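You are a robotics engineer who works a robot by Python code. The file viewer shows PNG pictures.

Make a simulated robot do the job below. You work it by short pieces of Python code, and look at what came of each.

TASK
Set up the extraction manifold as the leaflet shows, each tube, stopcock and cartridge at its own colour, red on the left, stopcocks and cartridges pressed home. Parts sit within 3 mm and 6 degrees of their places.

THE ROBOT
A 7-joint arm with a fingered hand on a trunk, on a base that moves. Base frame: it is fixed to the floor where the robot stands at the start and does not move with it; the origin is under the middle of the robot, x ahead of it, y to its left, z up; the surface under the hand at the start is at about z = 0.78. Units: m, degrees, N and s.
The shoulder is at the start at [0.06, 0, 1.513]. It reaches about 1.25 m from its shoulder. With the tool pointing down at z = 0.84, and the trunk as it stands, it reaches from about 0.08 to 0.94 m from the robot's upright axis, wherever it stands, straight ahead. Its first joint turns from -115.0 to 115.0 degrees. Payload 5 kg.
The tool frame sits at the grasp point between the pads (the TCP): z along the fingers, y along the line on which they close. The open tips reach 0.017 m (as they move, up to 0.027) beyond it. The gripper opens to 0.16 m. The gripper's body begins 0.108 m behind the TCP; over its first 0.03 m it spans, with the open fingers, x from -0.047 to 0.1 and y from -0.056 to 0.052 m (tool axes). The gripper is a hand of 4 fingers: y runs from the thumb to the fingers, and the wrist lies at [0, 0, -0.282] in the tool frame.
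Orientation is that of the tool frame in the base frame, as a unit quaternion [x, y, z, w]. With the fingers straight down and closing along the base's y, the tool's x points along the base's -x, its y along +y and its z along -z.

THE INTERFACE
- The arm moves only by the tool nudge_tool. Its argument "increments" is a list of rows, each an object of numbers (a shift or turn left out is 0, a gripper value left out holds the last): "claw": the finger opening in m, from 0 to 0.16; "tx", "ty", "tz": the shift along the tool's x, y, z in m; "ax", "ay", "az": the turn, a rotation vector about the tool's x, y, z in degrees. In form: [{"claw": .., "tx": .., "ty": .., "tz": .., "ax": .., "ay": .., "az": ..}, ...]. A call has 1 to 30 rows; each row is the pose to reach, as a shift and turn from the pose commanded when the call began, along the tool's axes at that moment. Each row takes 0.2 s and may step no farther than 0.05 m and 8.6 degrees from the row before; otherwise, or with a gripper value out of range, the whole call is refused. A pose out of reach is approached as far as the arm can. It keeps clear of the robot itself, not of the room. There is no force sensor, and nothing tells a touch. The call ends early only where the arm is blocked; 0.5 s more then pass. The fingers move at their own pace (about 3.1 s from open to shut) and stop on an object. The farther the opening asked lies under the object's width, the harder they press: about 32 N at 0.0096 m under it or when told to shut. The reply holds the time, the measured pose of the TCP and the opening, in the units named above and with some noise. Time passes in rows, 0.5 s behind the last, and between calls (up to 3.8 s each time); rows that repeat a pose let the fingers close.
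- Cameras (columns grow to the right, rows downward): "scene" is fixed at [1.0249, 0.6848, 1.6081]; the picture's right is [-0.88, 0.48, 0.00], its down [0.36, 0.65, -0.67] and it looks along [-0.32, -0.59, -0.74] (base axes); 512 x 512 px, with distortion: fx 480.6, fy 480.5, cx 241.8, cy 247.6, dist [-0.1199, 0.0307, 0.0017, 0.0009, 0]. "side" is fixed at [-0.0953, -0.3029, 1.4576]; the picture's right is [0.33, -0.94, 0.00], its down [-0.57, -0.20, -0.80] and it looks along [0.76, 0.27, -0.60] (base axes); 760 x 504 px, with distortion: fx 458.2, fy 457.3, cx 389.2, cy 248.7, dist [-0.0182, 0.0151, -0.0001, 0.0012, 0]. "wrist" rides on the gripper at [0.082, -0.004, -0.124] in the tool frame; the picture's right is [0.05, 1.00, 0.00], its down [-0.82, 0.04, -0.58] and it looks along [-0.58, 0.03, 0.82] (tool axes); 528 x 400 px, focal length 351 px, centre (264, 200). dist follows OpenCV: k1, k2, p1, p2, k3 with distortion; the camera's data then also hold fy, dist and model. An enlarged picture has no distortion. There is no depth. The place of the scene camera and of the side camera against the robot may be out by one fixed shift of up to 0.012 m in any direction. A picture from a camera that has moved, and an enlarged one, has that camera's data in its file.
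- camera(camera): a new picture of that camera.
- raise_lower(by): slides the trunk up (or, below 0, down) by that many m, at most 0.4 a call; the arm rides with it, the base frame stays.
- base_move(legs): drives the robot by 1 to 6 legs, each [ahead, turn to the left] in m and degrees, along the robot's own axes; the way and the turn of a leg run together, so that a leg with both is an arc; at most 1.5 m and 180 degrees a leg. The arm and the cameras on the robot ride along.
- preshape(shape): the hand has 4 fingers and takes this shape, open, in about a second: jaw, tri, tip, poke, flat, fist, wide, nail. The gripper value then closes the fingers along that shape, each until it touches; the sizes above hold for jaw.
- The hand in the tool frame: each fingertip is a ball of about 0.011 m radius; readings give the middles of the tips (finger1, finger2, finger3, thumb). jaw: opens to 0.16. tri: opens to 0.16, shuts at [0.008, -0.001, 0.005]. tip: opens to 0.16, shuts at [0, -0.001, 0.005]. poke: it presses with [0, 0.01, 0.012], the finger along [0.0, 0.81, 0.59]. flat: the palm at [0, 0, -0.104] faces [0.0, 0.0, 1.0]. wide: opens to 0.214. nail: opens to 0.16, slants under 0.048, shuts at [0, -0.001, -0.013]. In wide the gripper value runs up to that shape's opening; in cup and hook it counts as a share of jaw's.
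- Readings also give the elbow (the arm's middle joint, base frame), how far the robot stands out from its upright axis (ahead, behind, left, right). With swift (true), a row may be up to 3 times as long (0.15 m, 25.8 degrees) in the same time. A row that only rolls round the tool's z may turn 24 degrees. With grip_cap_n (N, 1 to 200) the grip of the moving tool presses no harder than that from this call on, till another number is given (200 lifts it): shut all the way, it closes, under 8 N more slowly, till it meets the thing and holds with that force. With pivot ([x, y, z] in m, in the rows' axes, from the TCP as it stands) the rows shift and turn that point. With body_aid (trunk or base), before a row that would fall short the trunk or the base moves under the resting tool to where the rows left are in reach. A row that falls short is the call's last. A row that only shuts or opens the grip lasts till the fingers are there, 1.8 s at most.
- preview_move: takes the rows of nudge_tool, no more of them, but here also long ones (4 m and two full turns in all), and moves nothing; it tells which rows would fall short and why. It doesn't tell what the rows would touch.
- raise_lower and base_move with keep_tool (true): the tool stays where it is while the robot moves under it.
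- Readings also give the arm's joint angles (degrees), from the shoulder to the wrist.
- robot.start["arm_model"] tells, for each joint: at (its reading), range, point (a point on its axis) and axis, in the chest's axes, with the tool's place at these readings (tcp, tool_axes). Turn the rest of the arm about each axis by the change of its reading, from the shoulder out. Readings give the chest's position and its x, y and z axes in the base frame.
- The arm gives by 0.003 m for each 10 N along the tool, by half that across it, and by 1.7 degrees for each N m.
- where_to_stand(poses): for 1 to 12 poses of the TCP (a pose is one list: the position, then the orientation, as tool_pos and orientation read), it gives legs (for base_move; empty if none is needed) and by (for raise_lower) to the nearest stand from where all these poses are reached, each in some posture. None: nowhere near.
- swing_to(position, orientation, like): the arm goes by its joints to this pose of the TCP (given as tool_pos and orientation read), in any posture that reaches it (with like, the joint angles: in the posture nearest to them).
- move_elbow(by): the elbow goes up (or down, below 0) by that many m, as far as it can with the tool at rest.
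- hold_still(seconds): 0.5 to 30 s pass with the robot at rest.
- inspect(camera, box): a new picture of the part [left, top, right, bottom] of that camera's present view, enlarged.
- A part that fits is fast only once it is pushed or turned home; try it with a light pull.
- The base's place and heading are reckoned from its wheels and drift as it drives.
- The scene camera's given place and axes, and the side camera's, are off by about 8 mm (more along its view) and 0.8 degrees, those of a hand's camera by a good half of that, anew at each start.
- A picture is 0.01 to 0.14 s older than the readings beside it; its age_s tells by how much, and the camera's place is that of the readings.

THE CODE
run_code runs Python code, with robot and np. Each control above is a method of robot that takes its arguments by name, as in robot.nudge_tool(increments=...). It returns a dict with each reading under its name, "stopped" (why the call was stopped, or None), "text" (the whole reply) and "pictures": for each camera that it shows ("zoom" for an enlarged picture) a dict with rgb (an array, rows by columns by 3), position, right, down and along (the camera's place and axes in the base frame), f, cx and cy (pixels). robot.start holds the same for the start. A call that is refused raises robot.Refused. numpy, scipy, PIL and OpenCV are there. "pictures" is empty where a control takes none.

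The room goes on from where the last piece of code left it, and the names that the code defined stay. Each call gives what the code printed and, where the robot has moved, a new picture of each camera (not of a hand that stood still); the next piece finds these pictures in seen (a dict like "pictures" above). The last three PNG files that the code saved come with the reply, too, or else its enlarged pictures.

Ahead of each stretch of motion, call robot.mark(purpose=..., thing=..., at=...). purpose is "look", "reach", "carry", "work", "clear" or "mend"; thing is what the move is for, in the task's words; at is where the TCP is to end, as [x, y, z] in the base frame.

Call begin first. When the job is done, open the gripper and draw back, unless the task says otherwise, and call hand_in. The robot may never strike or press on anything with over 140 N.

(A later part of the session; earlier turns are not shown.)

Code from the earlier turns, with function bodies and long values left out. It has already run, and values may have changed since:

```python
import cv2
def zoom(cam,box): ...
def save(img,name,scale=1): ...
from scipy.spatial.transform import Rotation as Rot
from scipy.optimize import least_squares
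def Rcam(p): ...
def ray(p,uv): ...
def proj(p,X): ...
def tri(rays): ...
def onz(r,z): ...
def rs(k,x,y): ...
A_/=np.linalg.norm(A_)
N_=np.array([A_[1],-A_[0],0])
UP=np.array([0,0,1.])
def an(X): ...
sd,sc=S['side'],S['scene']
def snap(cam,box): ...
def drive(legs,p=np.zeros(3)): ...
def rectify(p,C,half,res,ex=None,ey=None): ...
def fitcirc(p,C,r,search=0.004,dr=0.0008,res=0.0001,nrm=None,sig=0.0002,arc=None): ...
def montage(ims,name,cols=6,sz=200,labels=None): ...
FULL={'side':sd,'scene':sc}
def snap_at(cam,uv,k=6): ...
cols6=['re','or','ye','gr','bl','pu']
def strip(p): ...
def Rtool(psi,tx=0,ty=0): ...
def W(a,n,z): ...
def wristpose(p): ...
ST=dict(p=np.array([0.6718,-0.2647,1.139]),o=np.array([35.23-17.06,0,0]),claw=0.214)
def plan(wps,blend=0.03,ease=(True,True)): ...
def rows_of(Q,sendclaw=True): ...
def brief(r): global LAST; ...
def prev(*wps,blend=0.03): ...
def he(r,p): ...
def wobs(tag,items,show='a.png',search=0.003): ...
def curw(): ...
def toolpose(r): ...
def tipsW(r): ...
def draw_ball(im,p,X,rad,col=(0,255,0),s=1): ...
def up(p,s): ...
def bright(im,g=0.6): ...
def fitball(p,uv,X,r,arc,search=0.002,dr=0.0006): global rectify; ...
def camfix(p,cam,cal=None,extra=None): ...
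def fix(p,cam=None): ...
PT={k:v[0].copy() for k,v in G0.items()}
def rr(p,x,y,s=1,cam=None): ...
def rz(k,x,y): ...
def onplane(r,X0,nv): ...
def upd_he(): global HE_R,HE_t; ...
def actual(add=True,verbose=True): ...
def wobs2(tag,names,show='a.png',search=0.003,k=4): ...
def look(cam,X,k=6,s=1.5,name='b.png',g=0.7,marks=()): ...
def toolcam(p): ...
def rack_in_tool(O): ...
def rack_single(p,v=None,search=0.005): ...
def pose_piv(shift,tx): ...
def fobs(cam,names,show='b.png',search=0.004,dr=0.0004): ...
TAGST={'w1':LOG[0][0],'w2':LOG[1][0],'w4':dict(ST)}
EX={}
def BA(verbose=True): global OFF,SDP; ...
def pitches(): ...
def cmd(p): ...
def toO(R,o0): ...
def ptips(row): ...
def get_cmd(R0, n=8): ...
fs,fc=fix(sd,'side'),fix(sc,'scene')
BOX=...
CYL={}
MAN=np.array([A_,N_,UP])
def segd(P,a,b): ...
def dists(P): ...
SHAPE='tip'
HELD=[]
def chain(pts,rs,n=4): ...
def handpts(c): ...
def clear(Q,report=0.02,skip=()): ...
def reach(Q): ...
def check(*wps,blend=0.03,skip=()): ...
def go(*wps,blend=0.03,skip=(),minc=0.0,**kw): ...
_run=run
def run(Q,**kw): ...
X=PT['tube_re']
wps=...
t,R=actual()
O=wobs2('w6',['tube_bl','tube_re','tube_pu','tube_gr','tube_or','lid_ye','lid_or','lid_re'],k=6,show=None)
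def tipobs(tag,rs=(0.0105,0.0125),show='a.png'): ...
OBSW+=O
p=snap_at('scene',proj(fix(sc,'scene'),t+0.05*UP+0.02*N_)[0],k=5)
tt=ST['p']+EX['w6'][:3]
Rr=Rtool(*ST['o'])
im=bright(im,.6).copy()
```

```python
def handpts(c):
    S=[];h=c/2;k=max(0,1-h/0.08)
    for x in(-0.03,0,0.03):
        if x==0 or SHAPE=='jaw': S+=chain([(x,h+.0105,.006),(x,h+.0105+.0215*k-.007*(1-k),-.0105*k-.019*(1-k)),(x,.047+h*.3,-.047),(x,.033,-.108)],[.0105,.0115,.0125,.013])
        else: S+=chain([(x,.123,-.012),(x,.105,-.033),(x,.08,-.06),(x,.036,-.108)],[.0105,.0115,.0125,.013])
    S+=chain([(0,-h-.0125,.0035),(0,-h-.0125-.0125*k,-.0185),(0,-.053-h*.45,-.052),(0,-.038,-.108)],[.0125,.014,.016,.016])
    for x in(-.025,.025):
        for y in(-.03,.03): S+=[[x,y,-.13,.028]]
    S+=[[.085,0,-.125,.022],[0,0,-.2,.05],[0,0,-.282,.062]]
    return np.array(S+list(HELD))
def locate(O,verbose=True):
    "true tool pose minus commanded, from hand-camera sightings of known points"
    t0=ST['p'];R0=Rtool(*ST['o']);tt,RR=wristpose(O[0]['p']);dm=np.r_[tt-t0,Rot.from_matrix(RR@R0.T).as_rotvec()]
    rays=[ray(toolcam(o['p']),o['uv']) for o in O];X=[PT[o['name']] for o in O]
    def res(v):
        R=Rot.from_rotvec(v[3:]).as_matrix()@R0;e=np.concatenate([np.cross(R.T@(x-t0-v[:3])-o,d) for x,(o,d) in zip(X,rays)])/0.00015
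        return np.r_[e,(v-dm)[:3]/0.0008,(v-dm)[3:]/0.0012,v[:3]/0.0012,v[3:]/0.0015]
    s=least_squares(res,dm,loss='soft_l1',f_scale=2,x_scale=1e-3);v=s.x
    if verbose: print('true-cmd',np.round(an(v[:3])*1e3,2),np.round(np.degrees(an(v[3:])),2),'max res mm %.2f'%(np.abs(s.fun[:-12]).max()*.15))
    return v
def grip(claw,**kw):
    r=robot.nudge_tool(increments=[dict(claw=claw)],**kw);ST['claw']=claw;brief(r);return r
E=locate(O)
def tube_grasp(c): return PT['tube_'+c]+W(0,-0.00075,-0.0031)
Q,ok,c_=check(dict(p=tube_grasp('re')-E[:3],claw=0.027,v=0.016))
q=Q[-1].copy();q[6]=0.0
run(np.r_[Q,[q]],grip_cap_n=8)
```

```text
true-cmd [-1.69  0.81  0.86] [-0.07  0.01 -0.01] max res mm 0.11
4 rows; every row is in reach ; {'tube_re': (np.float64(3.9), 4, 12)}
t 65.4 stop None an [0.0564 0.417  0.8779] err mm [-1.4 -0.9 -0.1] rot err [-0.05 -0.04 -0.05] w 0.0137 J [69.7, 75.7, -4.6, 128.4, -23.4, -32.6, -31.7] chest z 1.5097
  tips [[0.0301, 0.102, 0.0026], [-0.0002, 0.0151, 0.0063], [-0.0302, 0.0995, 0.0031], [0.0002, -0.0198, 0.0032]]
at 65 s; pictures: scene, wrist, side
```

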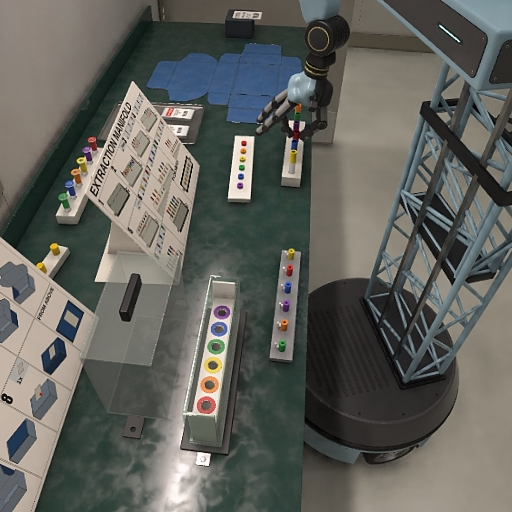

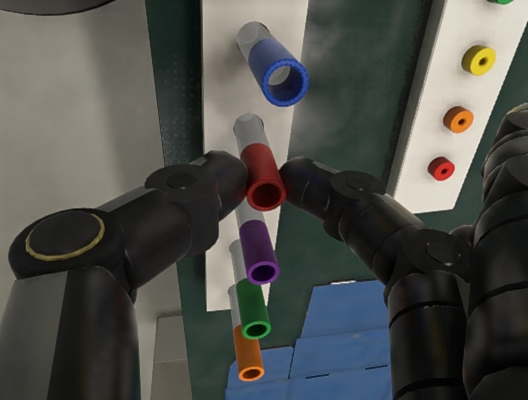

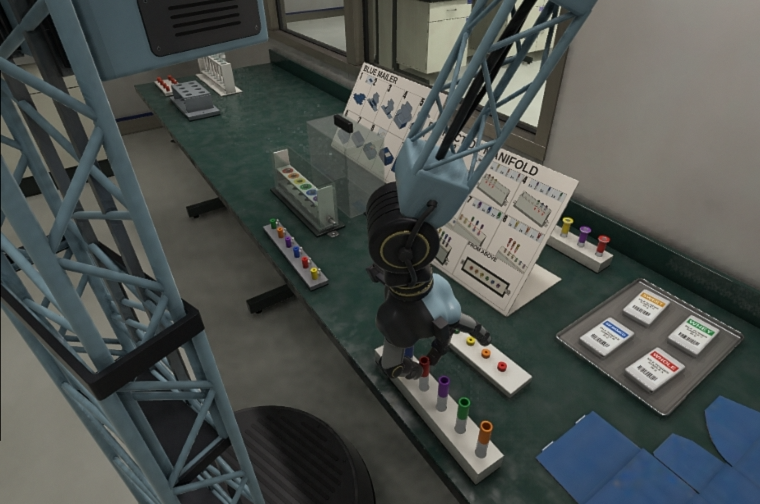

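```python
O=wobs2('w7',['tube_bl','tube_pu','tube_gr','tube_or','lid_ye','lid_or','lid_re'],k=6,show=None);E=locate(O)
Or=wobs2('x',['tube_re'],show=None)
a=snap('wrist',[190,100,340,230]);save(bright(a['rgb'],.6),'a.png',2)
def yzview(cam,name,E=np.zeros(6),c=(0.02,-0.03),half=0.11,k=5):
    tt=ST['p']+E[:3];Rr=Rtool(*ST['o']);C=tt+Rr@np.array([0,c[0],c[1]]);res=half/500
    p=snap_at(cam,proj(fix(FULL[cam],cam),C)[0],k=k)
    im,ok,_,_=rectify(fix(p),C,half,res,Rr[:,1],Rr[:,2]);im=bright(im,.6).copy()
    for y in np.arange(-0.2,0.2,0.01):
        u=int(round((y-c[0]+half)/res));cv2.line(im,(u,0),(u,1000),(0,255,0) if abs(y)<1e-6 else (90,140,90),1);cv2.putText(im,'%d'%round(y*1e3),(u+1,990),0,0.4,(255,255,0))
        u=int(round((y-c[1]+half)/res));cv2.line(im,(0,u),(1000,u),(0,255,0) if abs(y)<1e-6 else (90,140,90),1);cv2.putText(im,'%d'%round(y*1e3),(1,u-1),0,0.4,(255,255,0))
    save(im,name)
yzview('scene','b.png',E)
```

```text
tube_bl [0.44 0.09 0.  ] 8.26 0.94
tube_pu [-0.58  0.18  0.  ] 8.25 0.94
tube_gr [-1.15  0.15  0.  ] 8.26 0.93
tube_or [-1.76  0.27  0.  ] 8.29 0.9
lid_ye [0.52 0.71 0.  ] 8.08 0.81
lid_or [0.16 1.08 0.  ] 7.85 0.79
lid_re [-0.07  1.09  0.  ] 7.86 0.79
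true-cmd [-0.78 -1.12 -0.9 ] [-0.09 -0.    0.05] max res mm 0.14
tube_re [ 0.18 -2.34  0.  ] 8.33 0.81
at 65 s; pictures: a.png, b.png
```

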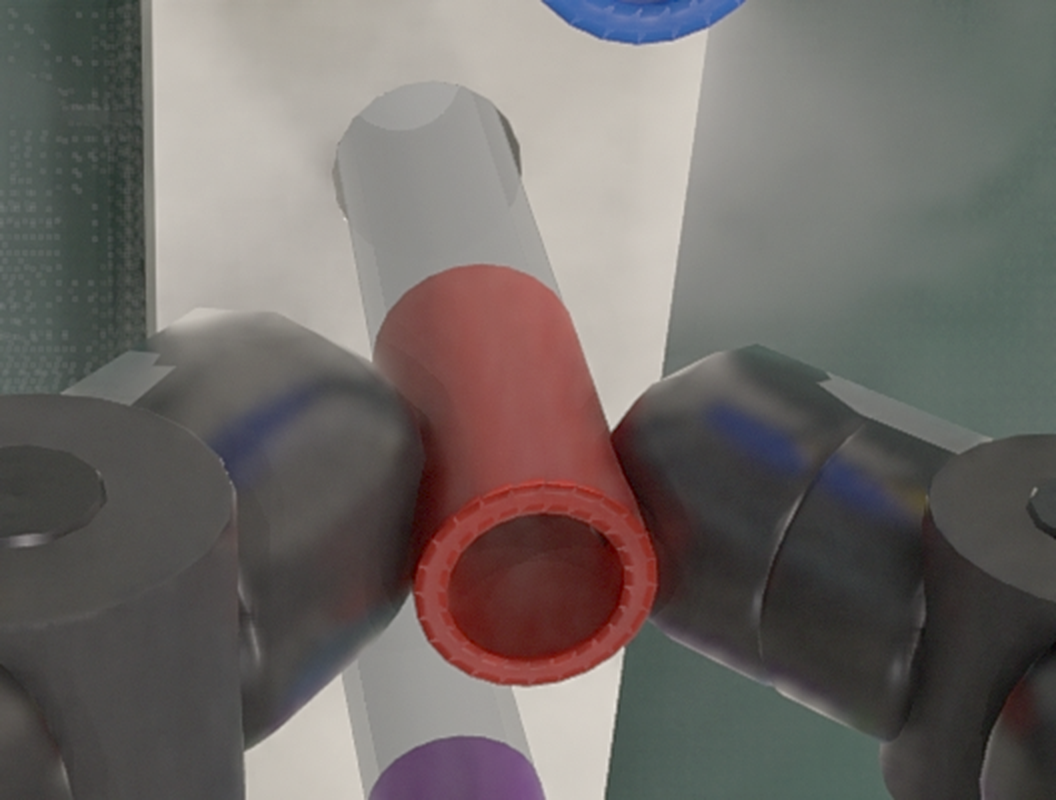

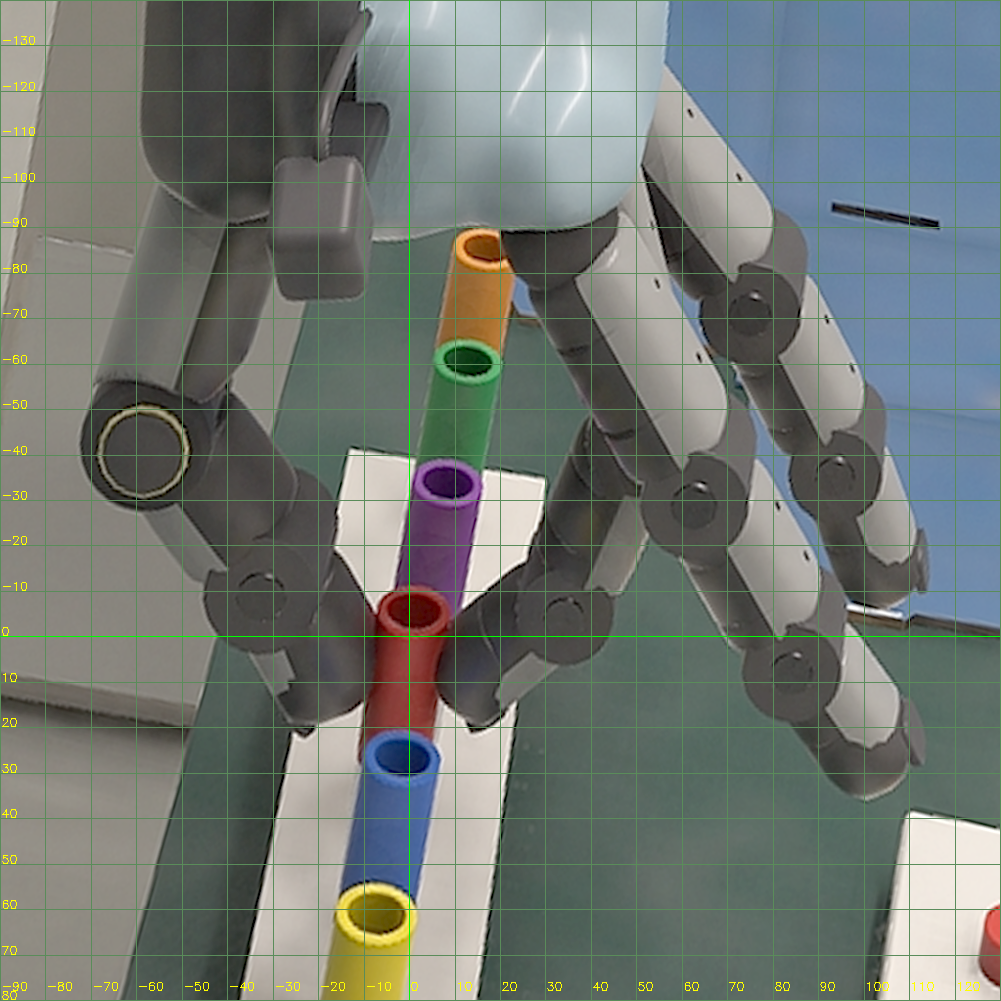

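```python
def set_held(top,dirn,L,r_):
    global HELD
    HELD=[np.r_[np.array(top)+np.array(dirn)*s,r_] for s in np.linspace(r_,L-r_*0.3,7)]
def hold_vertical(top_w,L,r_):
    R=Rtool(*ST['o']);set_held(R.T@(top_w-ST['p']),R.T@(-UP),L,r_)
CYL.pop('tube_re',None);hold_vertical(PT['tube_re'],0.096,0.008)
H=PT['rack2_re'];p0=ST['p'].copy()
robot.mark(purpose='carry',thing='red tube',at=(H*[1,1,0]+[0,0,0.91]).tolist())
wps=[dict(p=p0+0.045*UP,v=0.018,b=0.008),dict(p=p0+W(0.01,0.05,0.075),v=0.035,b=0.03),dict(p=W(0.36,0.57,0.985),o=[-48,-10,0],b=0.1),dict(p=W(0.56,0.55,1.035),o=[-15,-10,0],b=0.08),dict(p=H*[1,1,0]+W(-0.03,0,1.035),o=[0,-10,0],b=0.025),dict(p=H*[1,1,0]+W(0,0,1.012),v=0.025)]
Q,ok,c_=check(*wps)
```

```text
24 rows; every row is in reach ; {'table': (np.float64(1.2), 1, 61), 'tank': (np.float64(0.4), 24, 61), 'tubeholder': (np.float64(-25.0), 1, 61)}
at 65 s; pictures: scene, wrist, side
```

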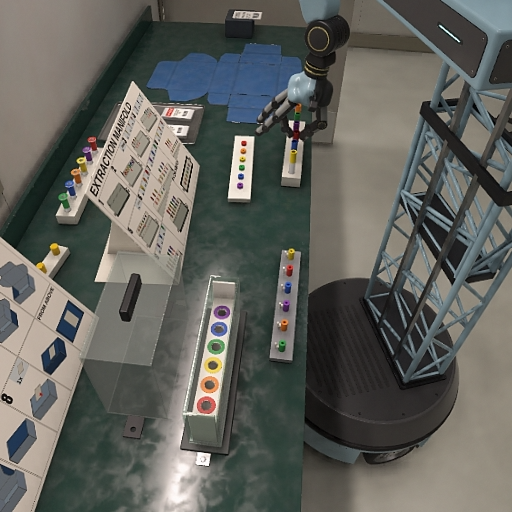

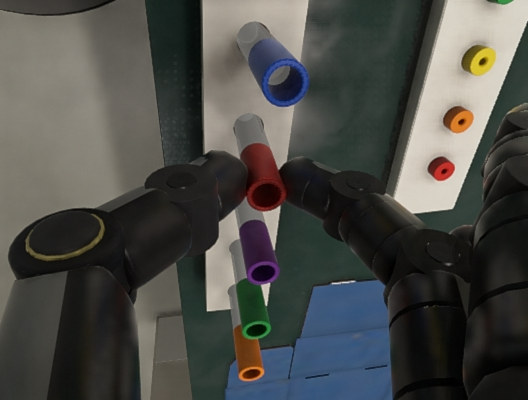

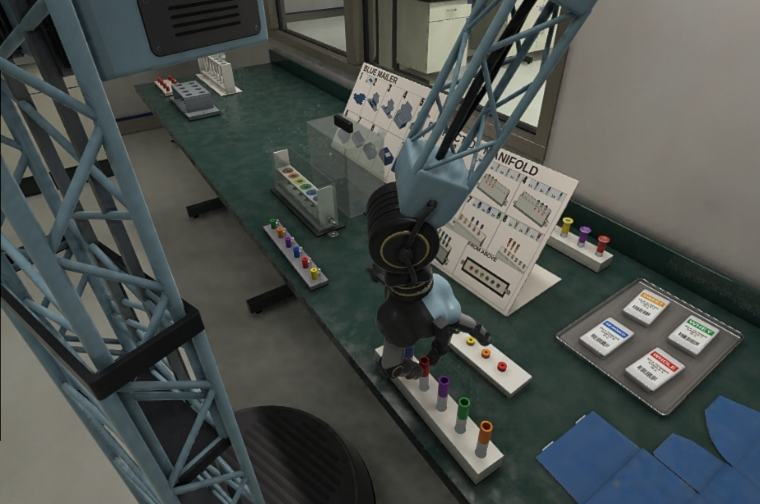

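```python
wps[-2]=dict(p=H*[1,1,0]+W(0,0,1.035),o=[0,-10,0],b=0.025);wps[-1]=dict(p=H*[1,1,0]+W(0,0,0.968),v=0.025)
r=go(*wps,skip=('table','tank','tubeholder'),minc=0.005)
```

```text
25 rows; every row is in reach ; {}
t 71.5 stop None an [0.8312 0.546  0.9693] err mm [-0.4 -0.1  1.3] rot err [-0.23 -0.06  0.16] w 0.0136 J [-24.9, 63.7, 7.6, 109.3, -1.7, -0.1, -42.3] chest z 1.5132
  tips [[0.0301, 0.102, 0.0026], [-0.0002, 0.0151, 0.0063], [-0.0295, 0.0982, 0.0043], [0.0002, -0.0198, 0.0032]]
at 71 s; pictures: scene, wrist, side
```

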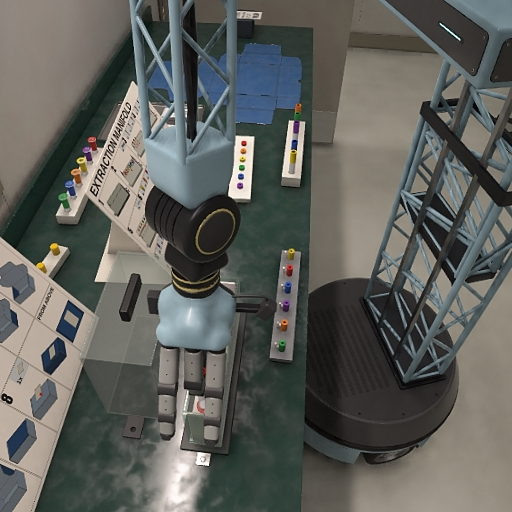

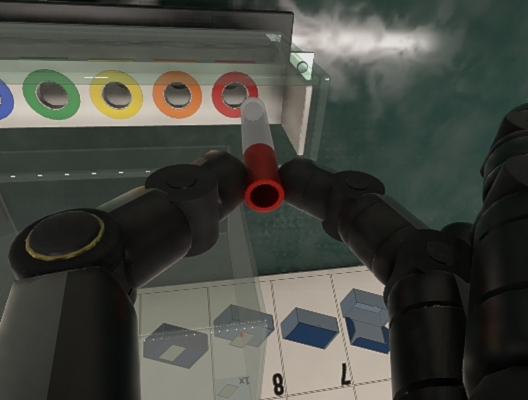

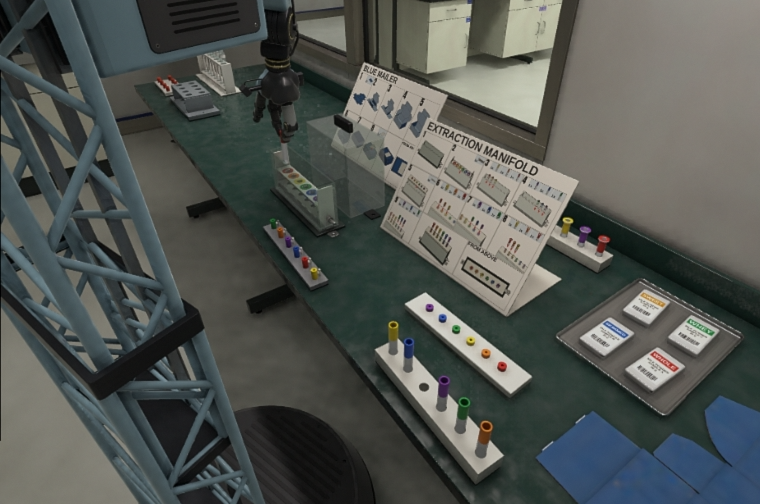

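```python
O=wobs2('w8',['rack2_re','rack2_or','rack2_ye','rack2_gr'],k=6,show=None);E=locate(O)
a=snap('wrist',[190,65,320,220]);save(bright(a['rgb'],.7),'a.png',2.4)
b=look('side',H+0.06*UP,k=8,s=1.6,name='b.png',g=0.6)
c=look('scene',H+0.03*UP,k=6,s=1.6,name='c.png',g=0.8)
```

```text
rack2_re [0.27 0.81 0.  ] 15.97 0.82
rack2_or [0.26 0.78 0.  ] 15.98 1.0
rack2_ye [0.26 0.74 0.  ] 16.0 0.99
rack2_gr [0.25 0.73 0.  ] 16.01 1.0
true-cmd [-0.27  0.73  1.09] [-0.06 -0.05  0.09] max res mm 0.07
at 71 s; pictures: a.png, b.png, c.png
```

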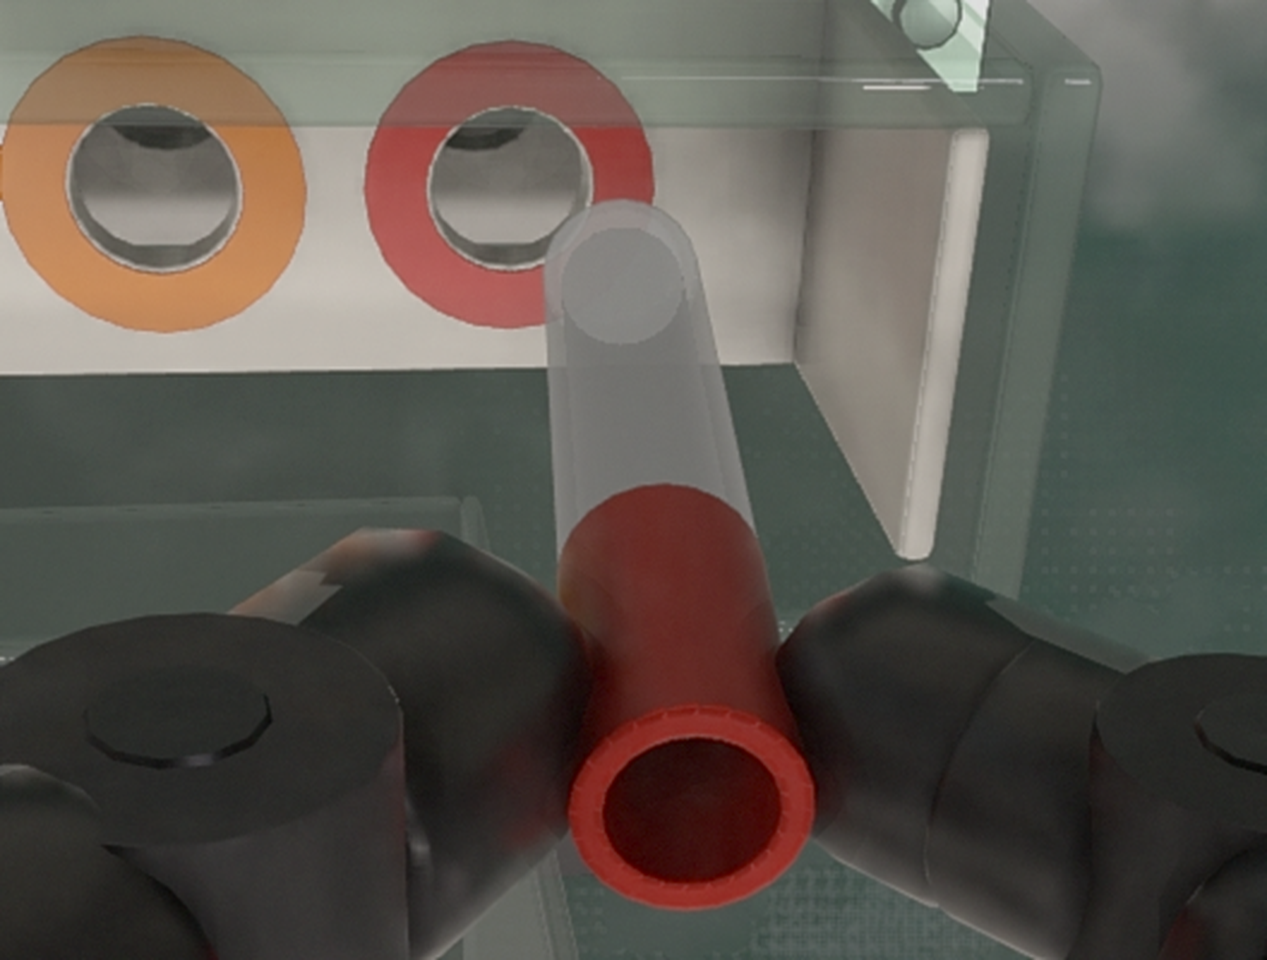

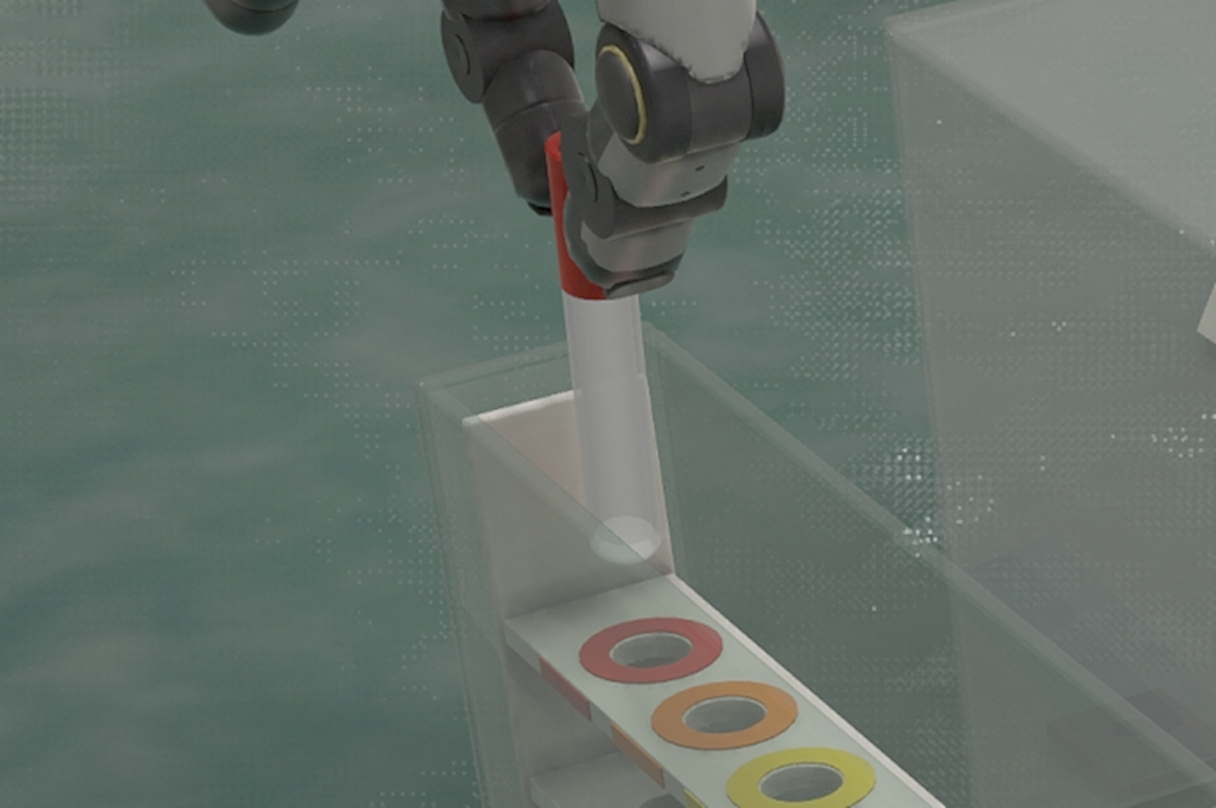

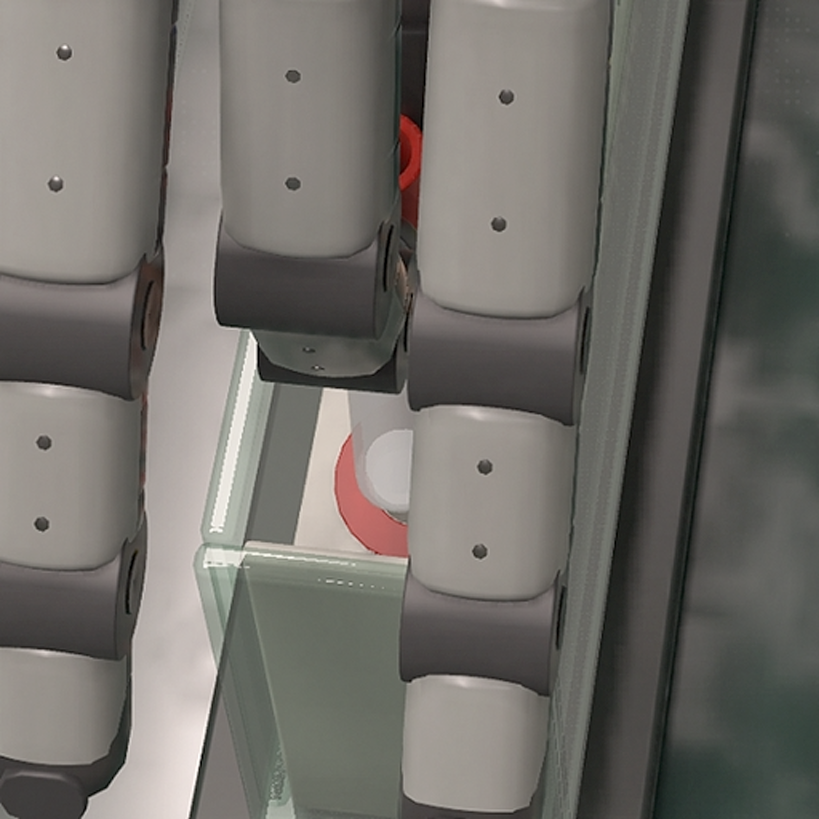

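```python
def wfix(p,E):
    "hand camera dict from the commanded pose plus the located error"
    t=ST['p']+E[:3];R=Rot.from_rotvec(E[3:]).as_matrix()@Rtool(*ST['o']);q=toolcam(p)
    q.update(position=t+R@q['position'],right=R@q['right'],down=R@q['down'],along=R@q['along']);return q
def px(x,y,s): return ((x+.5)/s-.5,(y+.5)/s-.5)
qa=wfix(a,E);X,e=tri([ray(qa,px(623,285,2.4)),rr(b,624,537,1.6)]);print(an(X),e)
f1=fitcirc(qa,X,0.0061,search=0.0015,dr=0.0006);f2=fitcirc(fix(b),X,0.0061,search=0.002,dr=0.0006,sig=0.0003);f3=fitcirc(fix(c),X,0.0061,search=0.002,dr=0.0006)
X,e=tri([ray(qa,f1['uv']),ray(fix(b),f2['uv'])]);print('floor',an(X),np.array(e)*1e3,[ (round(f['r']*1e3,2),f['inl']) for f in(f1,f2,f3)],an(f3['C']))
ztop=ST['p'][2]+E[2]+0.0048
T0=onz(ray(qa,px(692,808,2.4)),ztop);f4=fitcirc(qa,T0,0.0082,search=0.0015,dr=0.0004);print('top',an(f4['C']),f4['r'],f4['inl'])
d=X-f4['C'];print('len',np.linalg.norm(d),'lean deg',np.degrees(an(d)[:2]/-d[2]))
print('bottom edge side',an(onplane(rr(b,630,565,1.6),X,ray(fix(b),f2['uv'])[1]*[1,1,0])))
montage([f['vis'] for f in(f1,f2,f3,f4)],'a.png',cols=4,sz=300)
```

```text
[0.8404 0.5476 0.88  ] [np.float64(0.0002599606554721455), np.float64(0.0002599606554721854)]
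floor [0.84   0.5474 0.8814] [0.0842 0.0842] [(np.float64(6.24), np.float64(0.8333333333333334)), (np.float64(6.65), np.float64(0.4722222222222222)), (np.float64(5.76), np.float64(0.5))] [0.8395 0.548  0.88  ]
top [0.8311 0.548  0.9739] 0.008010242257558343 0.6111111111111112
len 0.09293104347483527 lean deg [ 5.5456 -0.371 ]
bottom edge side [0.8399 0.5476 0.8732]
at 71 s; pictures: a.png
```

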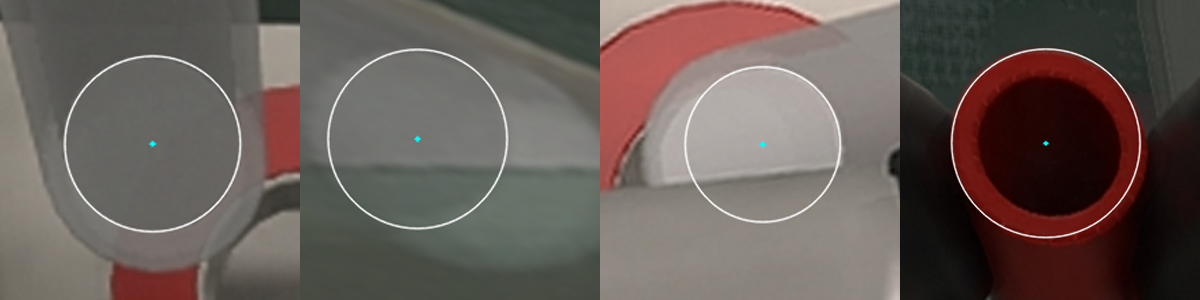

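```python
def truepose(E): return ST['p']+E[:3],Rot.from_rotvec(E[3:]).as_matrix()@Rtool(*ST['o'])
def intool(X,E): t,R=truepose(E);return R.T@(X-t)
def upright(psi,axis_t):
    "hand angles that make the held part's axis (pointing down, tool frame) vertical"
    s=least_squares(lambda v:(Rtool(psi,*v)@axis_t)[:2],[0,0]);return np.array([psi,*s.x])
def place(pt_t,target,o,E): return target-Rtool(*o)@pt_t-E[:3]
top_t=intool(T0,E);flo_t=intool(W(0.8403,0.5476,0.881),E);ax=flo_t-top_t;print(top_t,flo_t,np.linalg.norm(ax));ax/=np.linalg.norm(ax)
TL=0.095;bot_t=top_t+TL*ax;o=upright(0,ax);print(o)
set_held(top_t,ax,TL,0.008)
r=go(dict(p=place(bot_t,H+0.004*UP,o,E),o=o,v=0.008),skip=('tank',))
O=wobs2('w9',['rack2_re','rack2_or','rack2_ye','rack2_gr'],k=6,show=None);E=locate(O)
def marks(p,q,s,pts,name,g=0.7):
    im=bright(up(p,s),g)
    for X,r_,col in pts:
        t=np.linspace(0,2*np.pi,60);uv=(proj(q,X+r_*(np.outer(np.cos(t),A_)+np.outer(np.sin(t),N_)))+.5)*s-.5
        for u in uv: cv2.circle(im,(int(round(u[0]*8)),int(round(u[1]*8))),7,col,-1,cv2.LINE_AA,3)
    if name: save(im,name)
    return im
t,R=truepose(E);print('pred bottom-hole',an(t+R@bot_t-H)*1e3)
a=snap('wrist',[200,65,330,220]);marks(a,wfix(a,E),2.4,[(t+R@flo_t,0.0062,(0,255,0)),(t+R@top_t,0.0082,(0,255,0))],'a.png')
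b=look('side',H+0.03*UP,k=10,name=None);im=marks(b,fix(b),1.6,[(t+R@bot_t,0.008,(0,255,0))],'b.png',.6)
```

```text
[-0.0006  0.0002 -0.0048] [-0.0007 -0.0064  0.0883] 0.09338107731614997
[ 0.     -4.058   0.0733]
4 rows; every row is in reach ; {}
t 72.7 stop None an [0.8318 0.5441 0.9497] err mm [-0.2 -0.6  0.6] rot err [-0.1   0.04  0.06] w 0.0136 J [-31.0, 65.8, 2.9, 105.0, 0.0, 6.1, -39.7] chest z 1.5132
  tips [[0.0301, 0.102, 0.0026], [-0.0002, 0.0151, 0.0063], [-0.0295, 0.0982, 0.0043], [0.0002, -0.0198, 0.0032]]
rack2_re [ 1.03 -0.48  0.  ] 16.01 0.85
rack2_or [ 0.9 -0.6  0. ] 16.04 1.0
rack2_ye [ 0.78 -0.73  0.  ] 16.07 0.99
rack2_gr [ 0.66 -0.84  0.  ] 16.07 1.0
true-cmd [-0.29  0.08  0.46] [ 0.01 -0.02  0.02] max res mm 0.12
pred bottom-hole [-0.0465 -0.6697  3.3682]
at 73 s; pictures: scene, wrist, side, a.png, b.png
```

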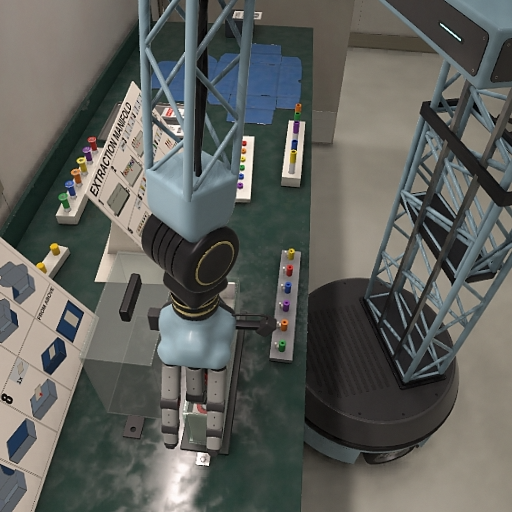

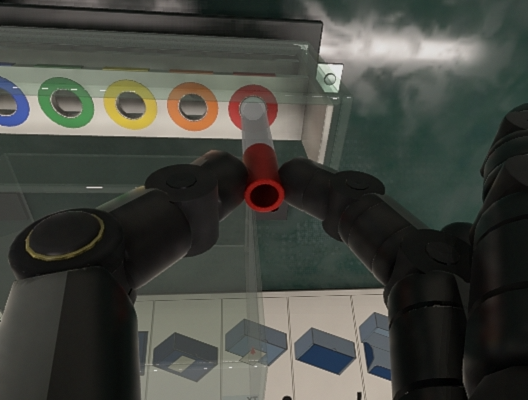

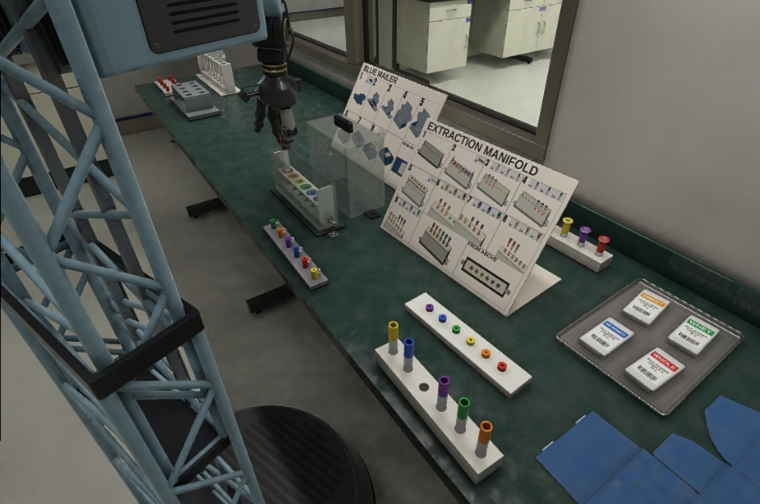

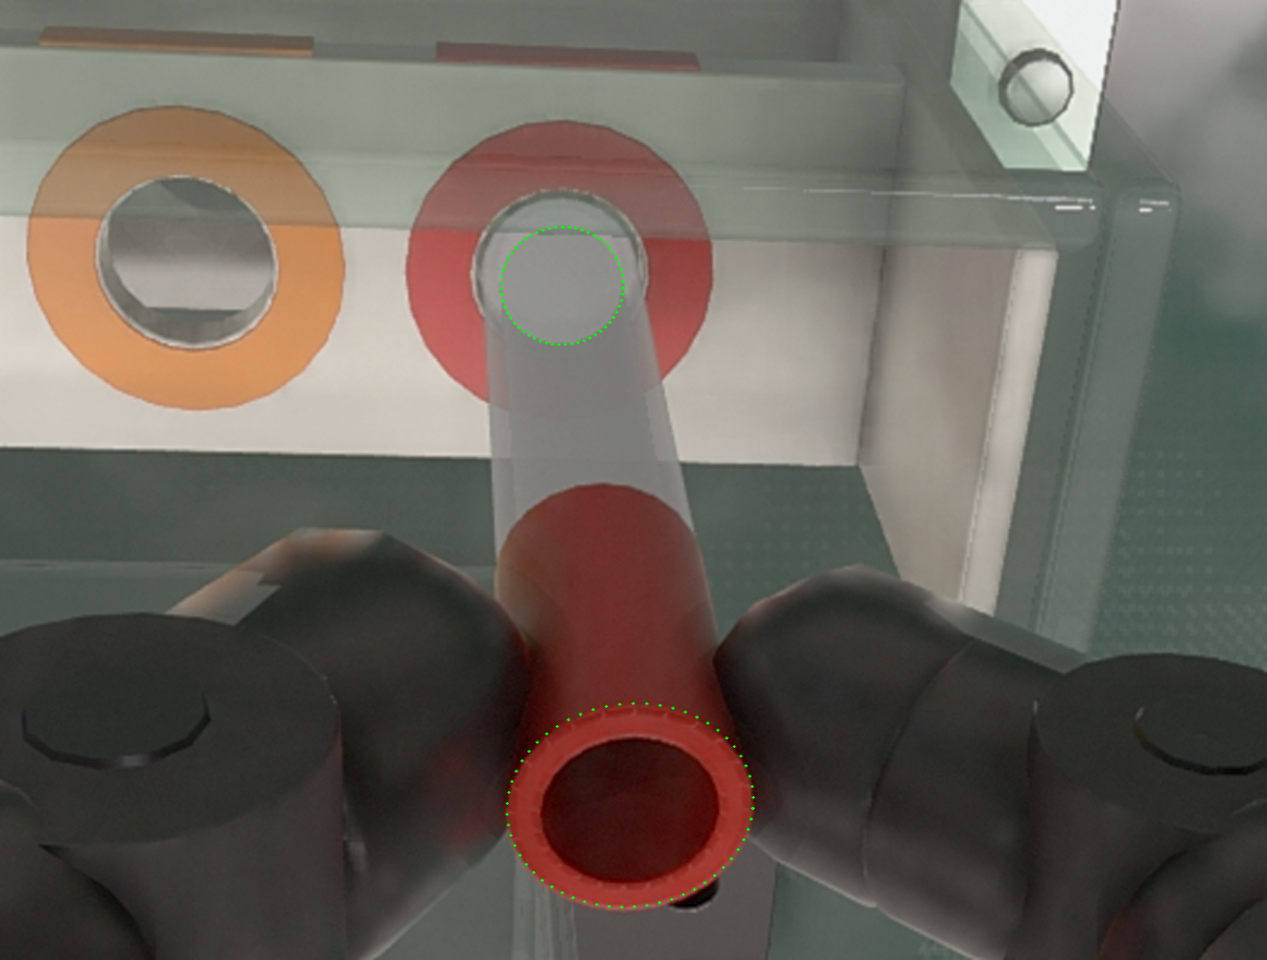

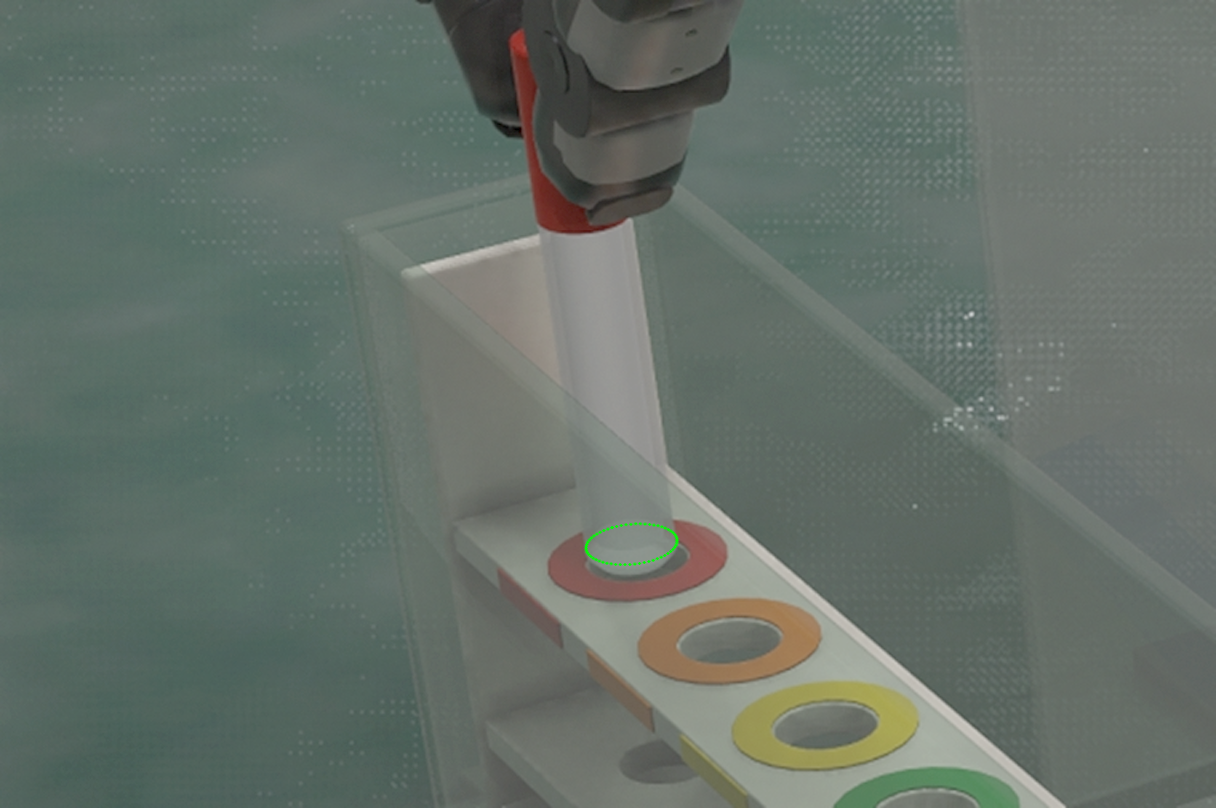

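```python
TL=0.097;bot_t=top_t+TL*ax;pin_t=top_t+0.009*ax
def zt(H,z,da=0,dn=0): return H*[1,1,0]+W(da,dn,z)
o2=o+[0,-5,0]
w1=dict(p=place(pin_t,zt(H,0.945-0.009),o,E),o=o,v=0.005,b=0.003)
w2=dict(p=place(pin_t,zt(H,0.926-0.009),o,E),o=o,v=0.01,b=0.003)
w3=dict(p=place(pin_t,zt(H,0.9135-0.009,0.001),o2,E),o=o2,v=0.005)
HELD=[];ST['claw']=0.0136
BOX.pop('tank');BOX.update(tankL=([0.870,0.515,0.78],[0.876,0.574,0.914]),tankR=([0.598,0.515,0.78],[0.604,0.574,0.914]),tankF=([0.598,0.515,0.78],[0.876,0.5215,0.914]),tankB=([0.598,0.5675,0.78],[0.876,0.574,0.914]),
   plateL=([0.864,0.523,0.78],[0.868,0.567,0.9037]),plateR=([0.605,0.523,0.78],[0.609,0.567,0.9037]))
SPARE=0.1
def handpts(c):
    S=[];held=c<0.003;h=(0.0125 if held else c)/2;k=max(0,1-h/0.08)
    for x in(-0.03,0,0.03):
        if x==0 or SHAPE=='jaw': S+=chain([(x,h+.009,.006),(x,h+.009+.0225*k-.007*(1-k),-.011*k-.019*(1-k)),(x,.047+h*.3,-.047),(x,.033,-.108)],[.0105,.0115,.0125,.013])
        elif held: S+=chain([(x,.100,.0035),(x,.088,-.018),(x,.068,-.053),(x,.036,-.108)],[.0105,.0115,.0125,.013])
        else: S+=chain([(x,.123,-.012),(x,.105,-.033),(x,.08,-.06),(x,.036,-.108)],[.0105,.0115,.0125,.013])
    S+=chain([(0,-h-.0125,.0035),(0,-h-.0125-.0125*k,-.0175),(0,-.053-h*.45,-.052),(0,-.038,-.108)],[.0125,.014,.016,.016])
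    for x in(-.025,.025):
        for y in(-.03,.03): S+=[[x,y,-.13,.028]]
    S+=[[.085,0,-.125,.022],[0,0,-.2,.05],[0,0,-.282,.062]]
    return np.array(S+list(HELD))
ST['claw']=0.0
r=go(w1,w2,w3,minc=0.001)
O=wobs2('w10',['rack2_or','rack2_ye','rack2_gr'],k=6,show=None);E=locate(O)
b=look('side',H+0.01*UP,k=8,s=1.6,name='b.png',g=0.55)
a=snap('wrist',[180,90,400,260]);save(bright(a['rgb'],.6),'a.png',2.2)
```

```text
8 rows; every row is in reach ; {'tankL': (np.float64(-0.8), 8, 15), 'tankF': (np.float64(10.4), 8, 39), 'tankB': (np.float64(8.5), 8, 39), 'plateL': (np.float64(1.9), 8, 13)}
Traceback (most recent call last):
  File "code57", line 24, in <module>
    r=go(w1,w2,w3,minc=0.001)
  File "code48", line 53, in go
    if not ok or any(v[0]<minc*1e3 for v in c.values()): raise RuntimeError('check failed, nothing moved')
                                                         ^^^^^^^^^^^^^^^^^^^^^^^^^^^^^^^^^^^^^^^^^^^^^^^^^
RuntimeError: check failed, nothing moved
at 73 s; pictures: scene, wrist, side
```

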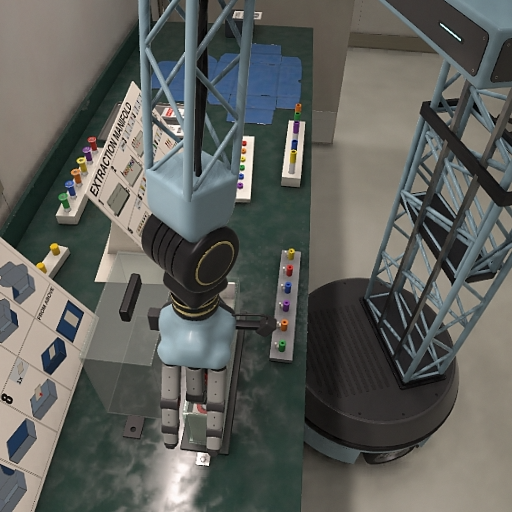

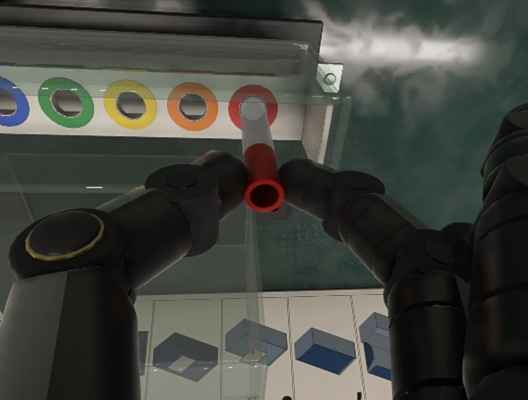

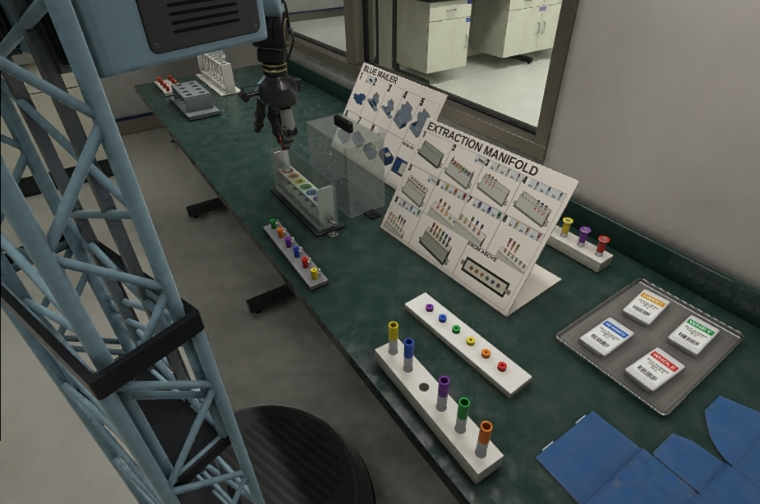

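```python
o2=o+[0,-8,0]
w3=dict(p=place(pin_t,zt(H,0.914-0.009,0.001),o2,E),o=o2,v=0.005)
r=go(w1,w2,w3,minc=0.001)
O=wobs2('w10',['rack2_or','rack2_ye','rack2_gr'],k=6,show=None);E=locate(O)
b=look('side',H+0.01*UP,k=8,s=1.6,name='b.png',g=0.55)
a=snap('wrist',[180,90,400,260]);save(bright(a['rgb'],.6),'a.png',2.2)
```

```text
8 rows; every row is in reach ; {'tankL': (np.float64(1.1), 8, 15), 'tankF': (np.float64(10.3), 8, 39), 'tankB': (np.float64(8.5), 8, 39), 'plateL': (np.float64(3.0), 8, 13)}
t 74.8 stop None an [0.8329 0.5453 0.9092] err mm [ 0.5 -0.1  0.5] rot err [0.15 0.03 0.02] w 0.0138 J [-22.9, 70.8, 9.0, 105.7, -3.6, -4.5, -43.0] chest z 1.5132
  tips [[0.0301, 0.102, 0.0026], [-0.0002, 0.0151, 0.0063], [-0.0295, 0.0982, 0.0043], [0.0003, -0.0182, 0.0029]]
rack2_or [1.33 0.78 0.  ] 16.01 0.93
rack2_ye [1.31 0.64 0.  ] 16.04 1.0
rack2_gr [1.2  0.45 0.  ] 16.1 0.57
true-cmd [-1.54  0.02  0.49] [-0.01 -0.07  0.02] max res mm 0.13
at 75 s; pictures: scene, wrist, side, b.png, a.png
```

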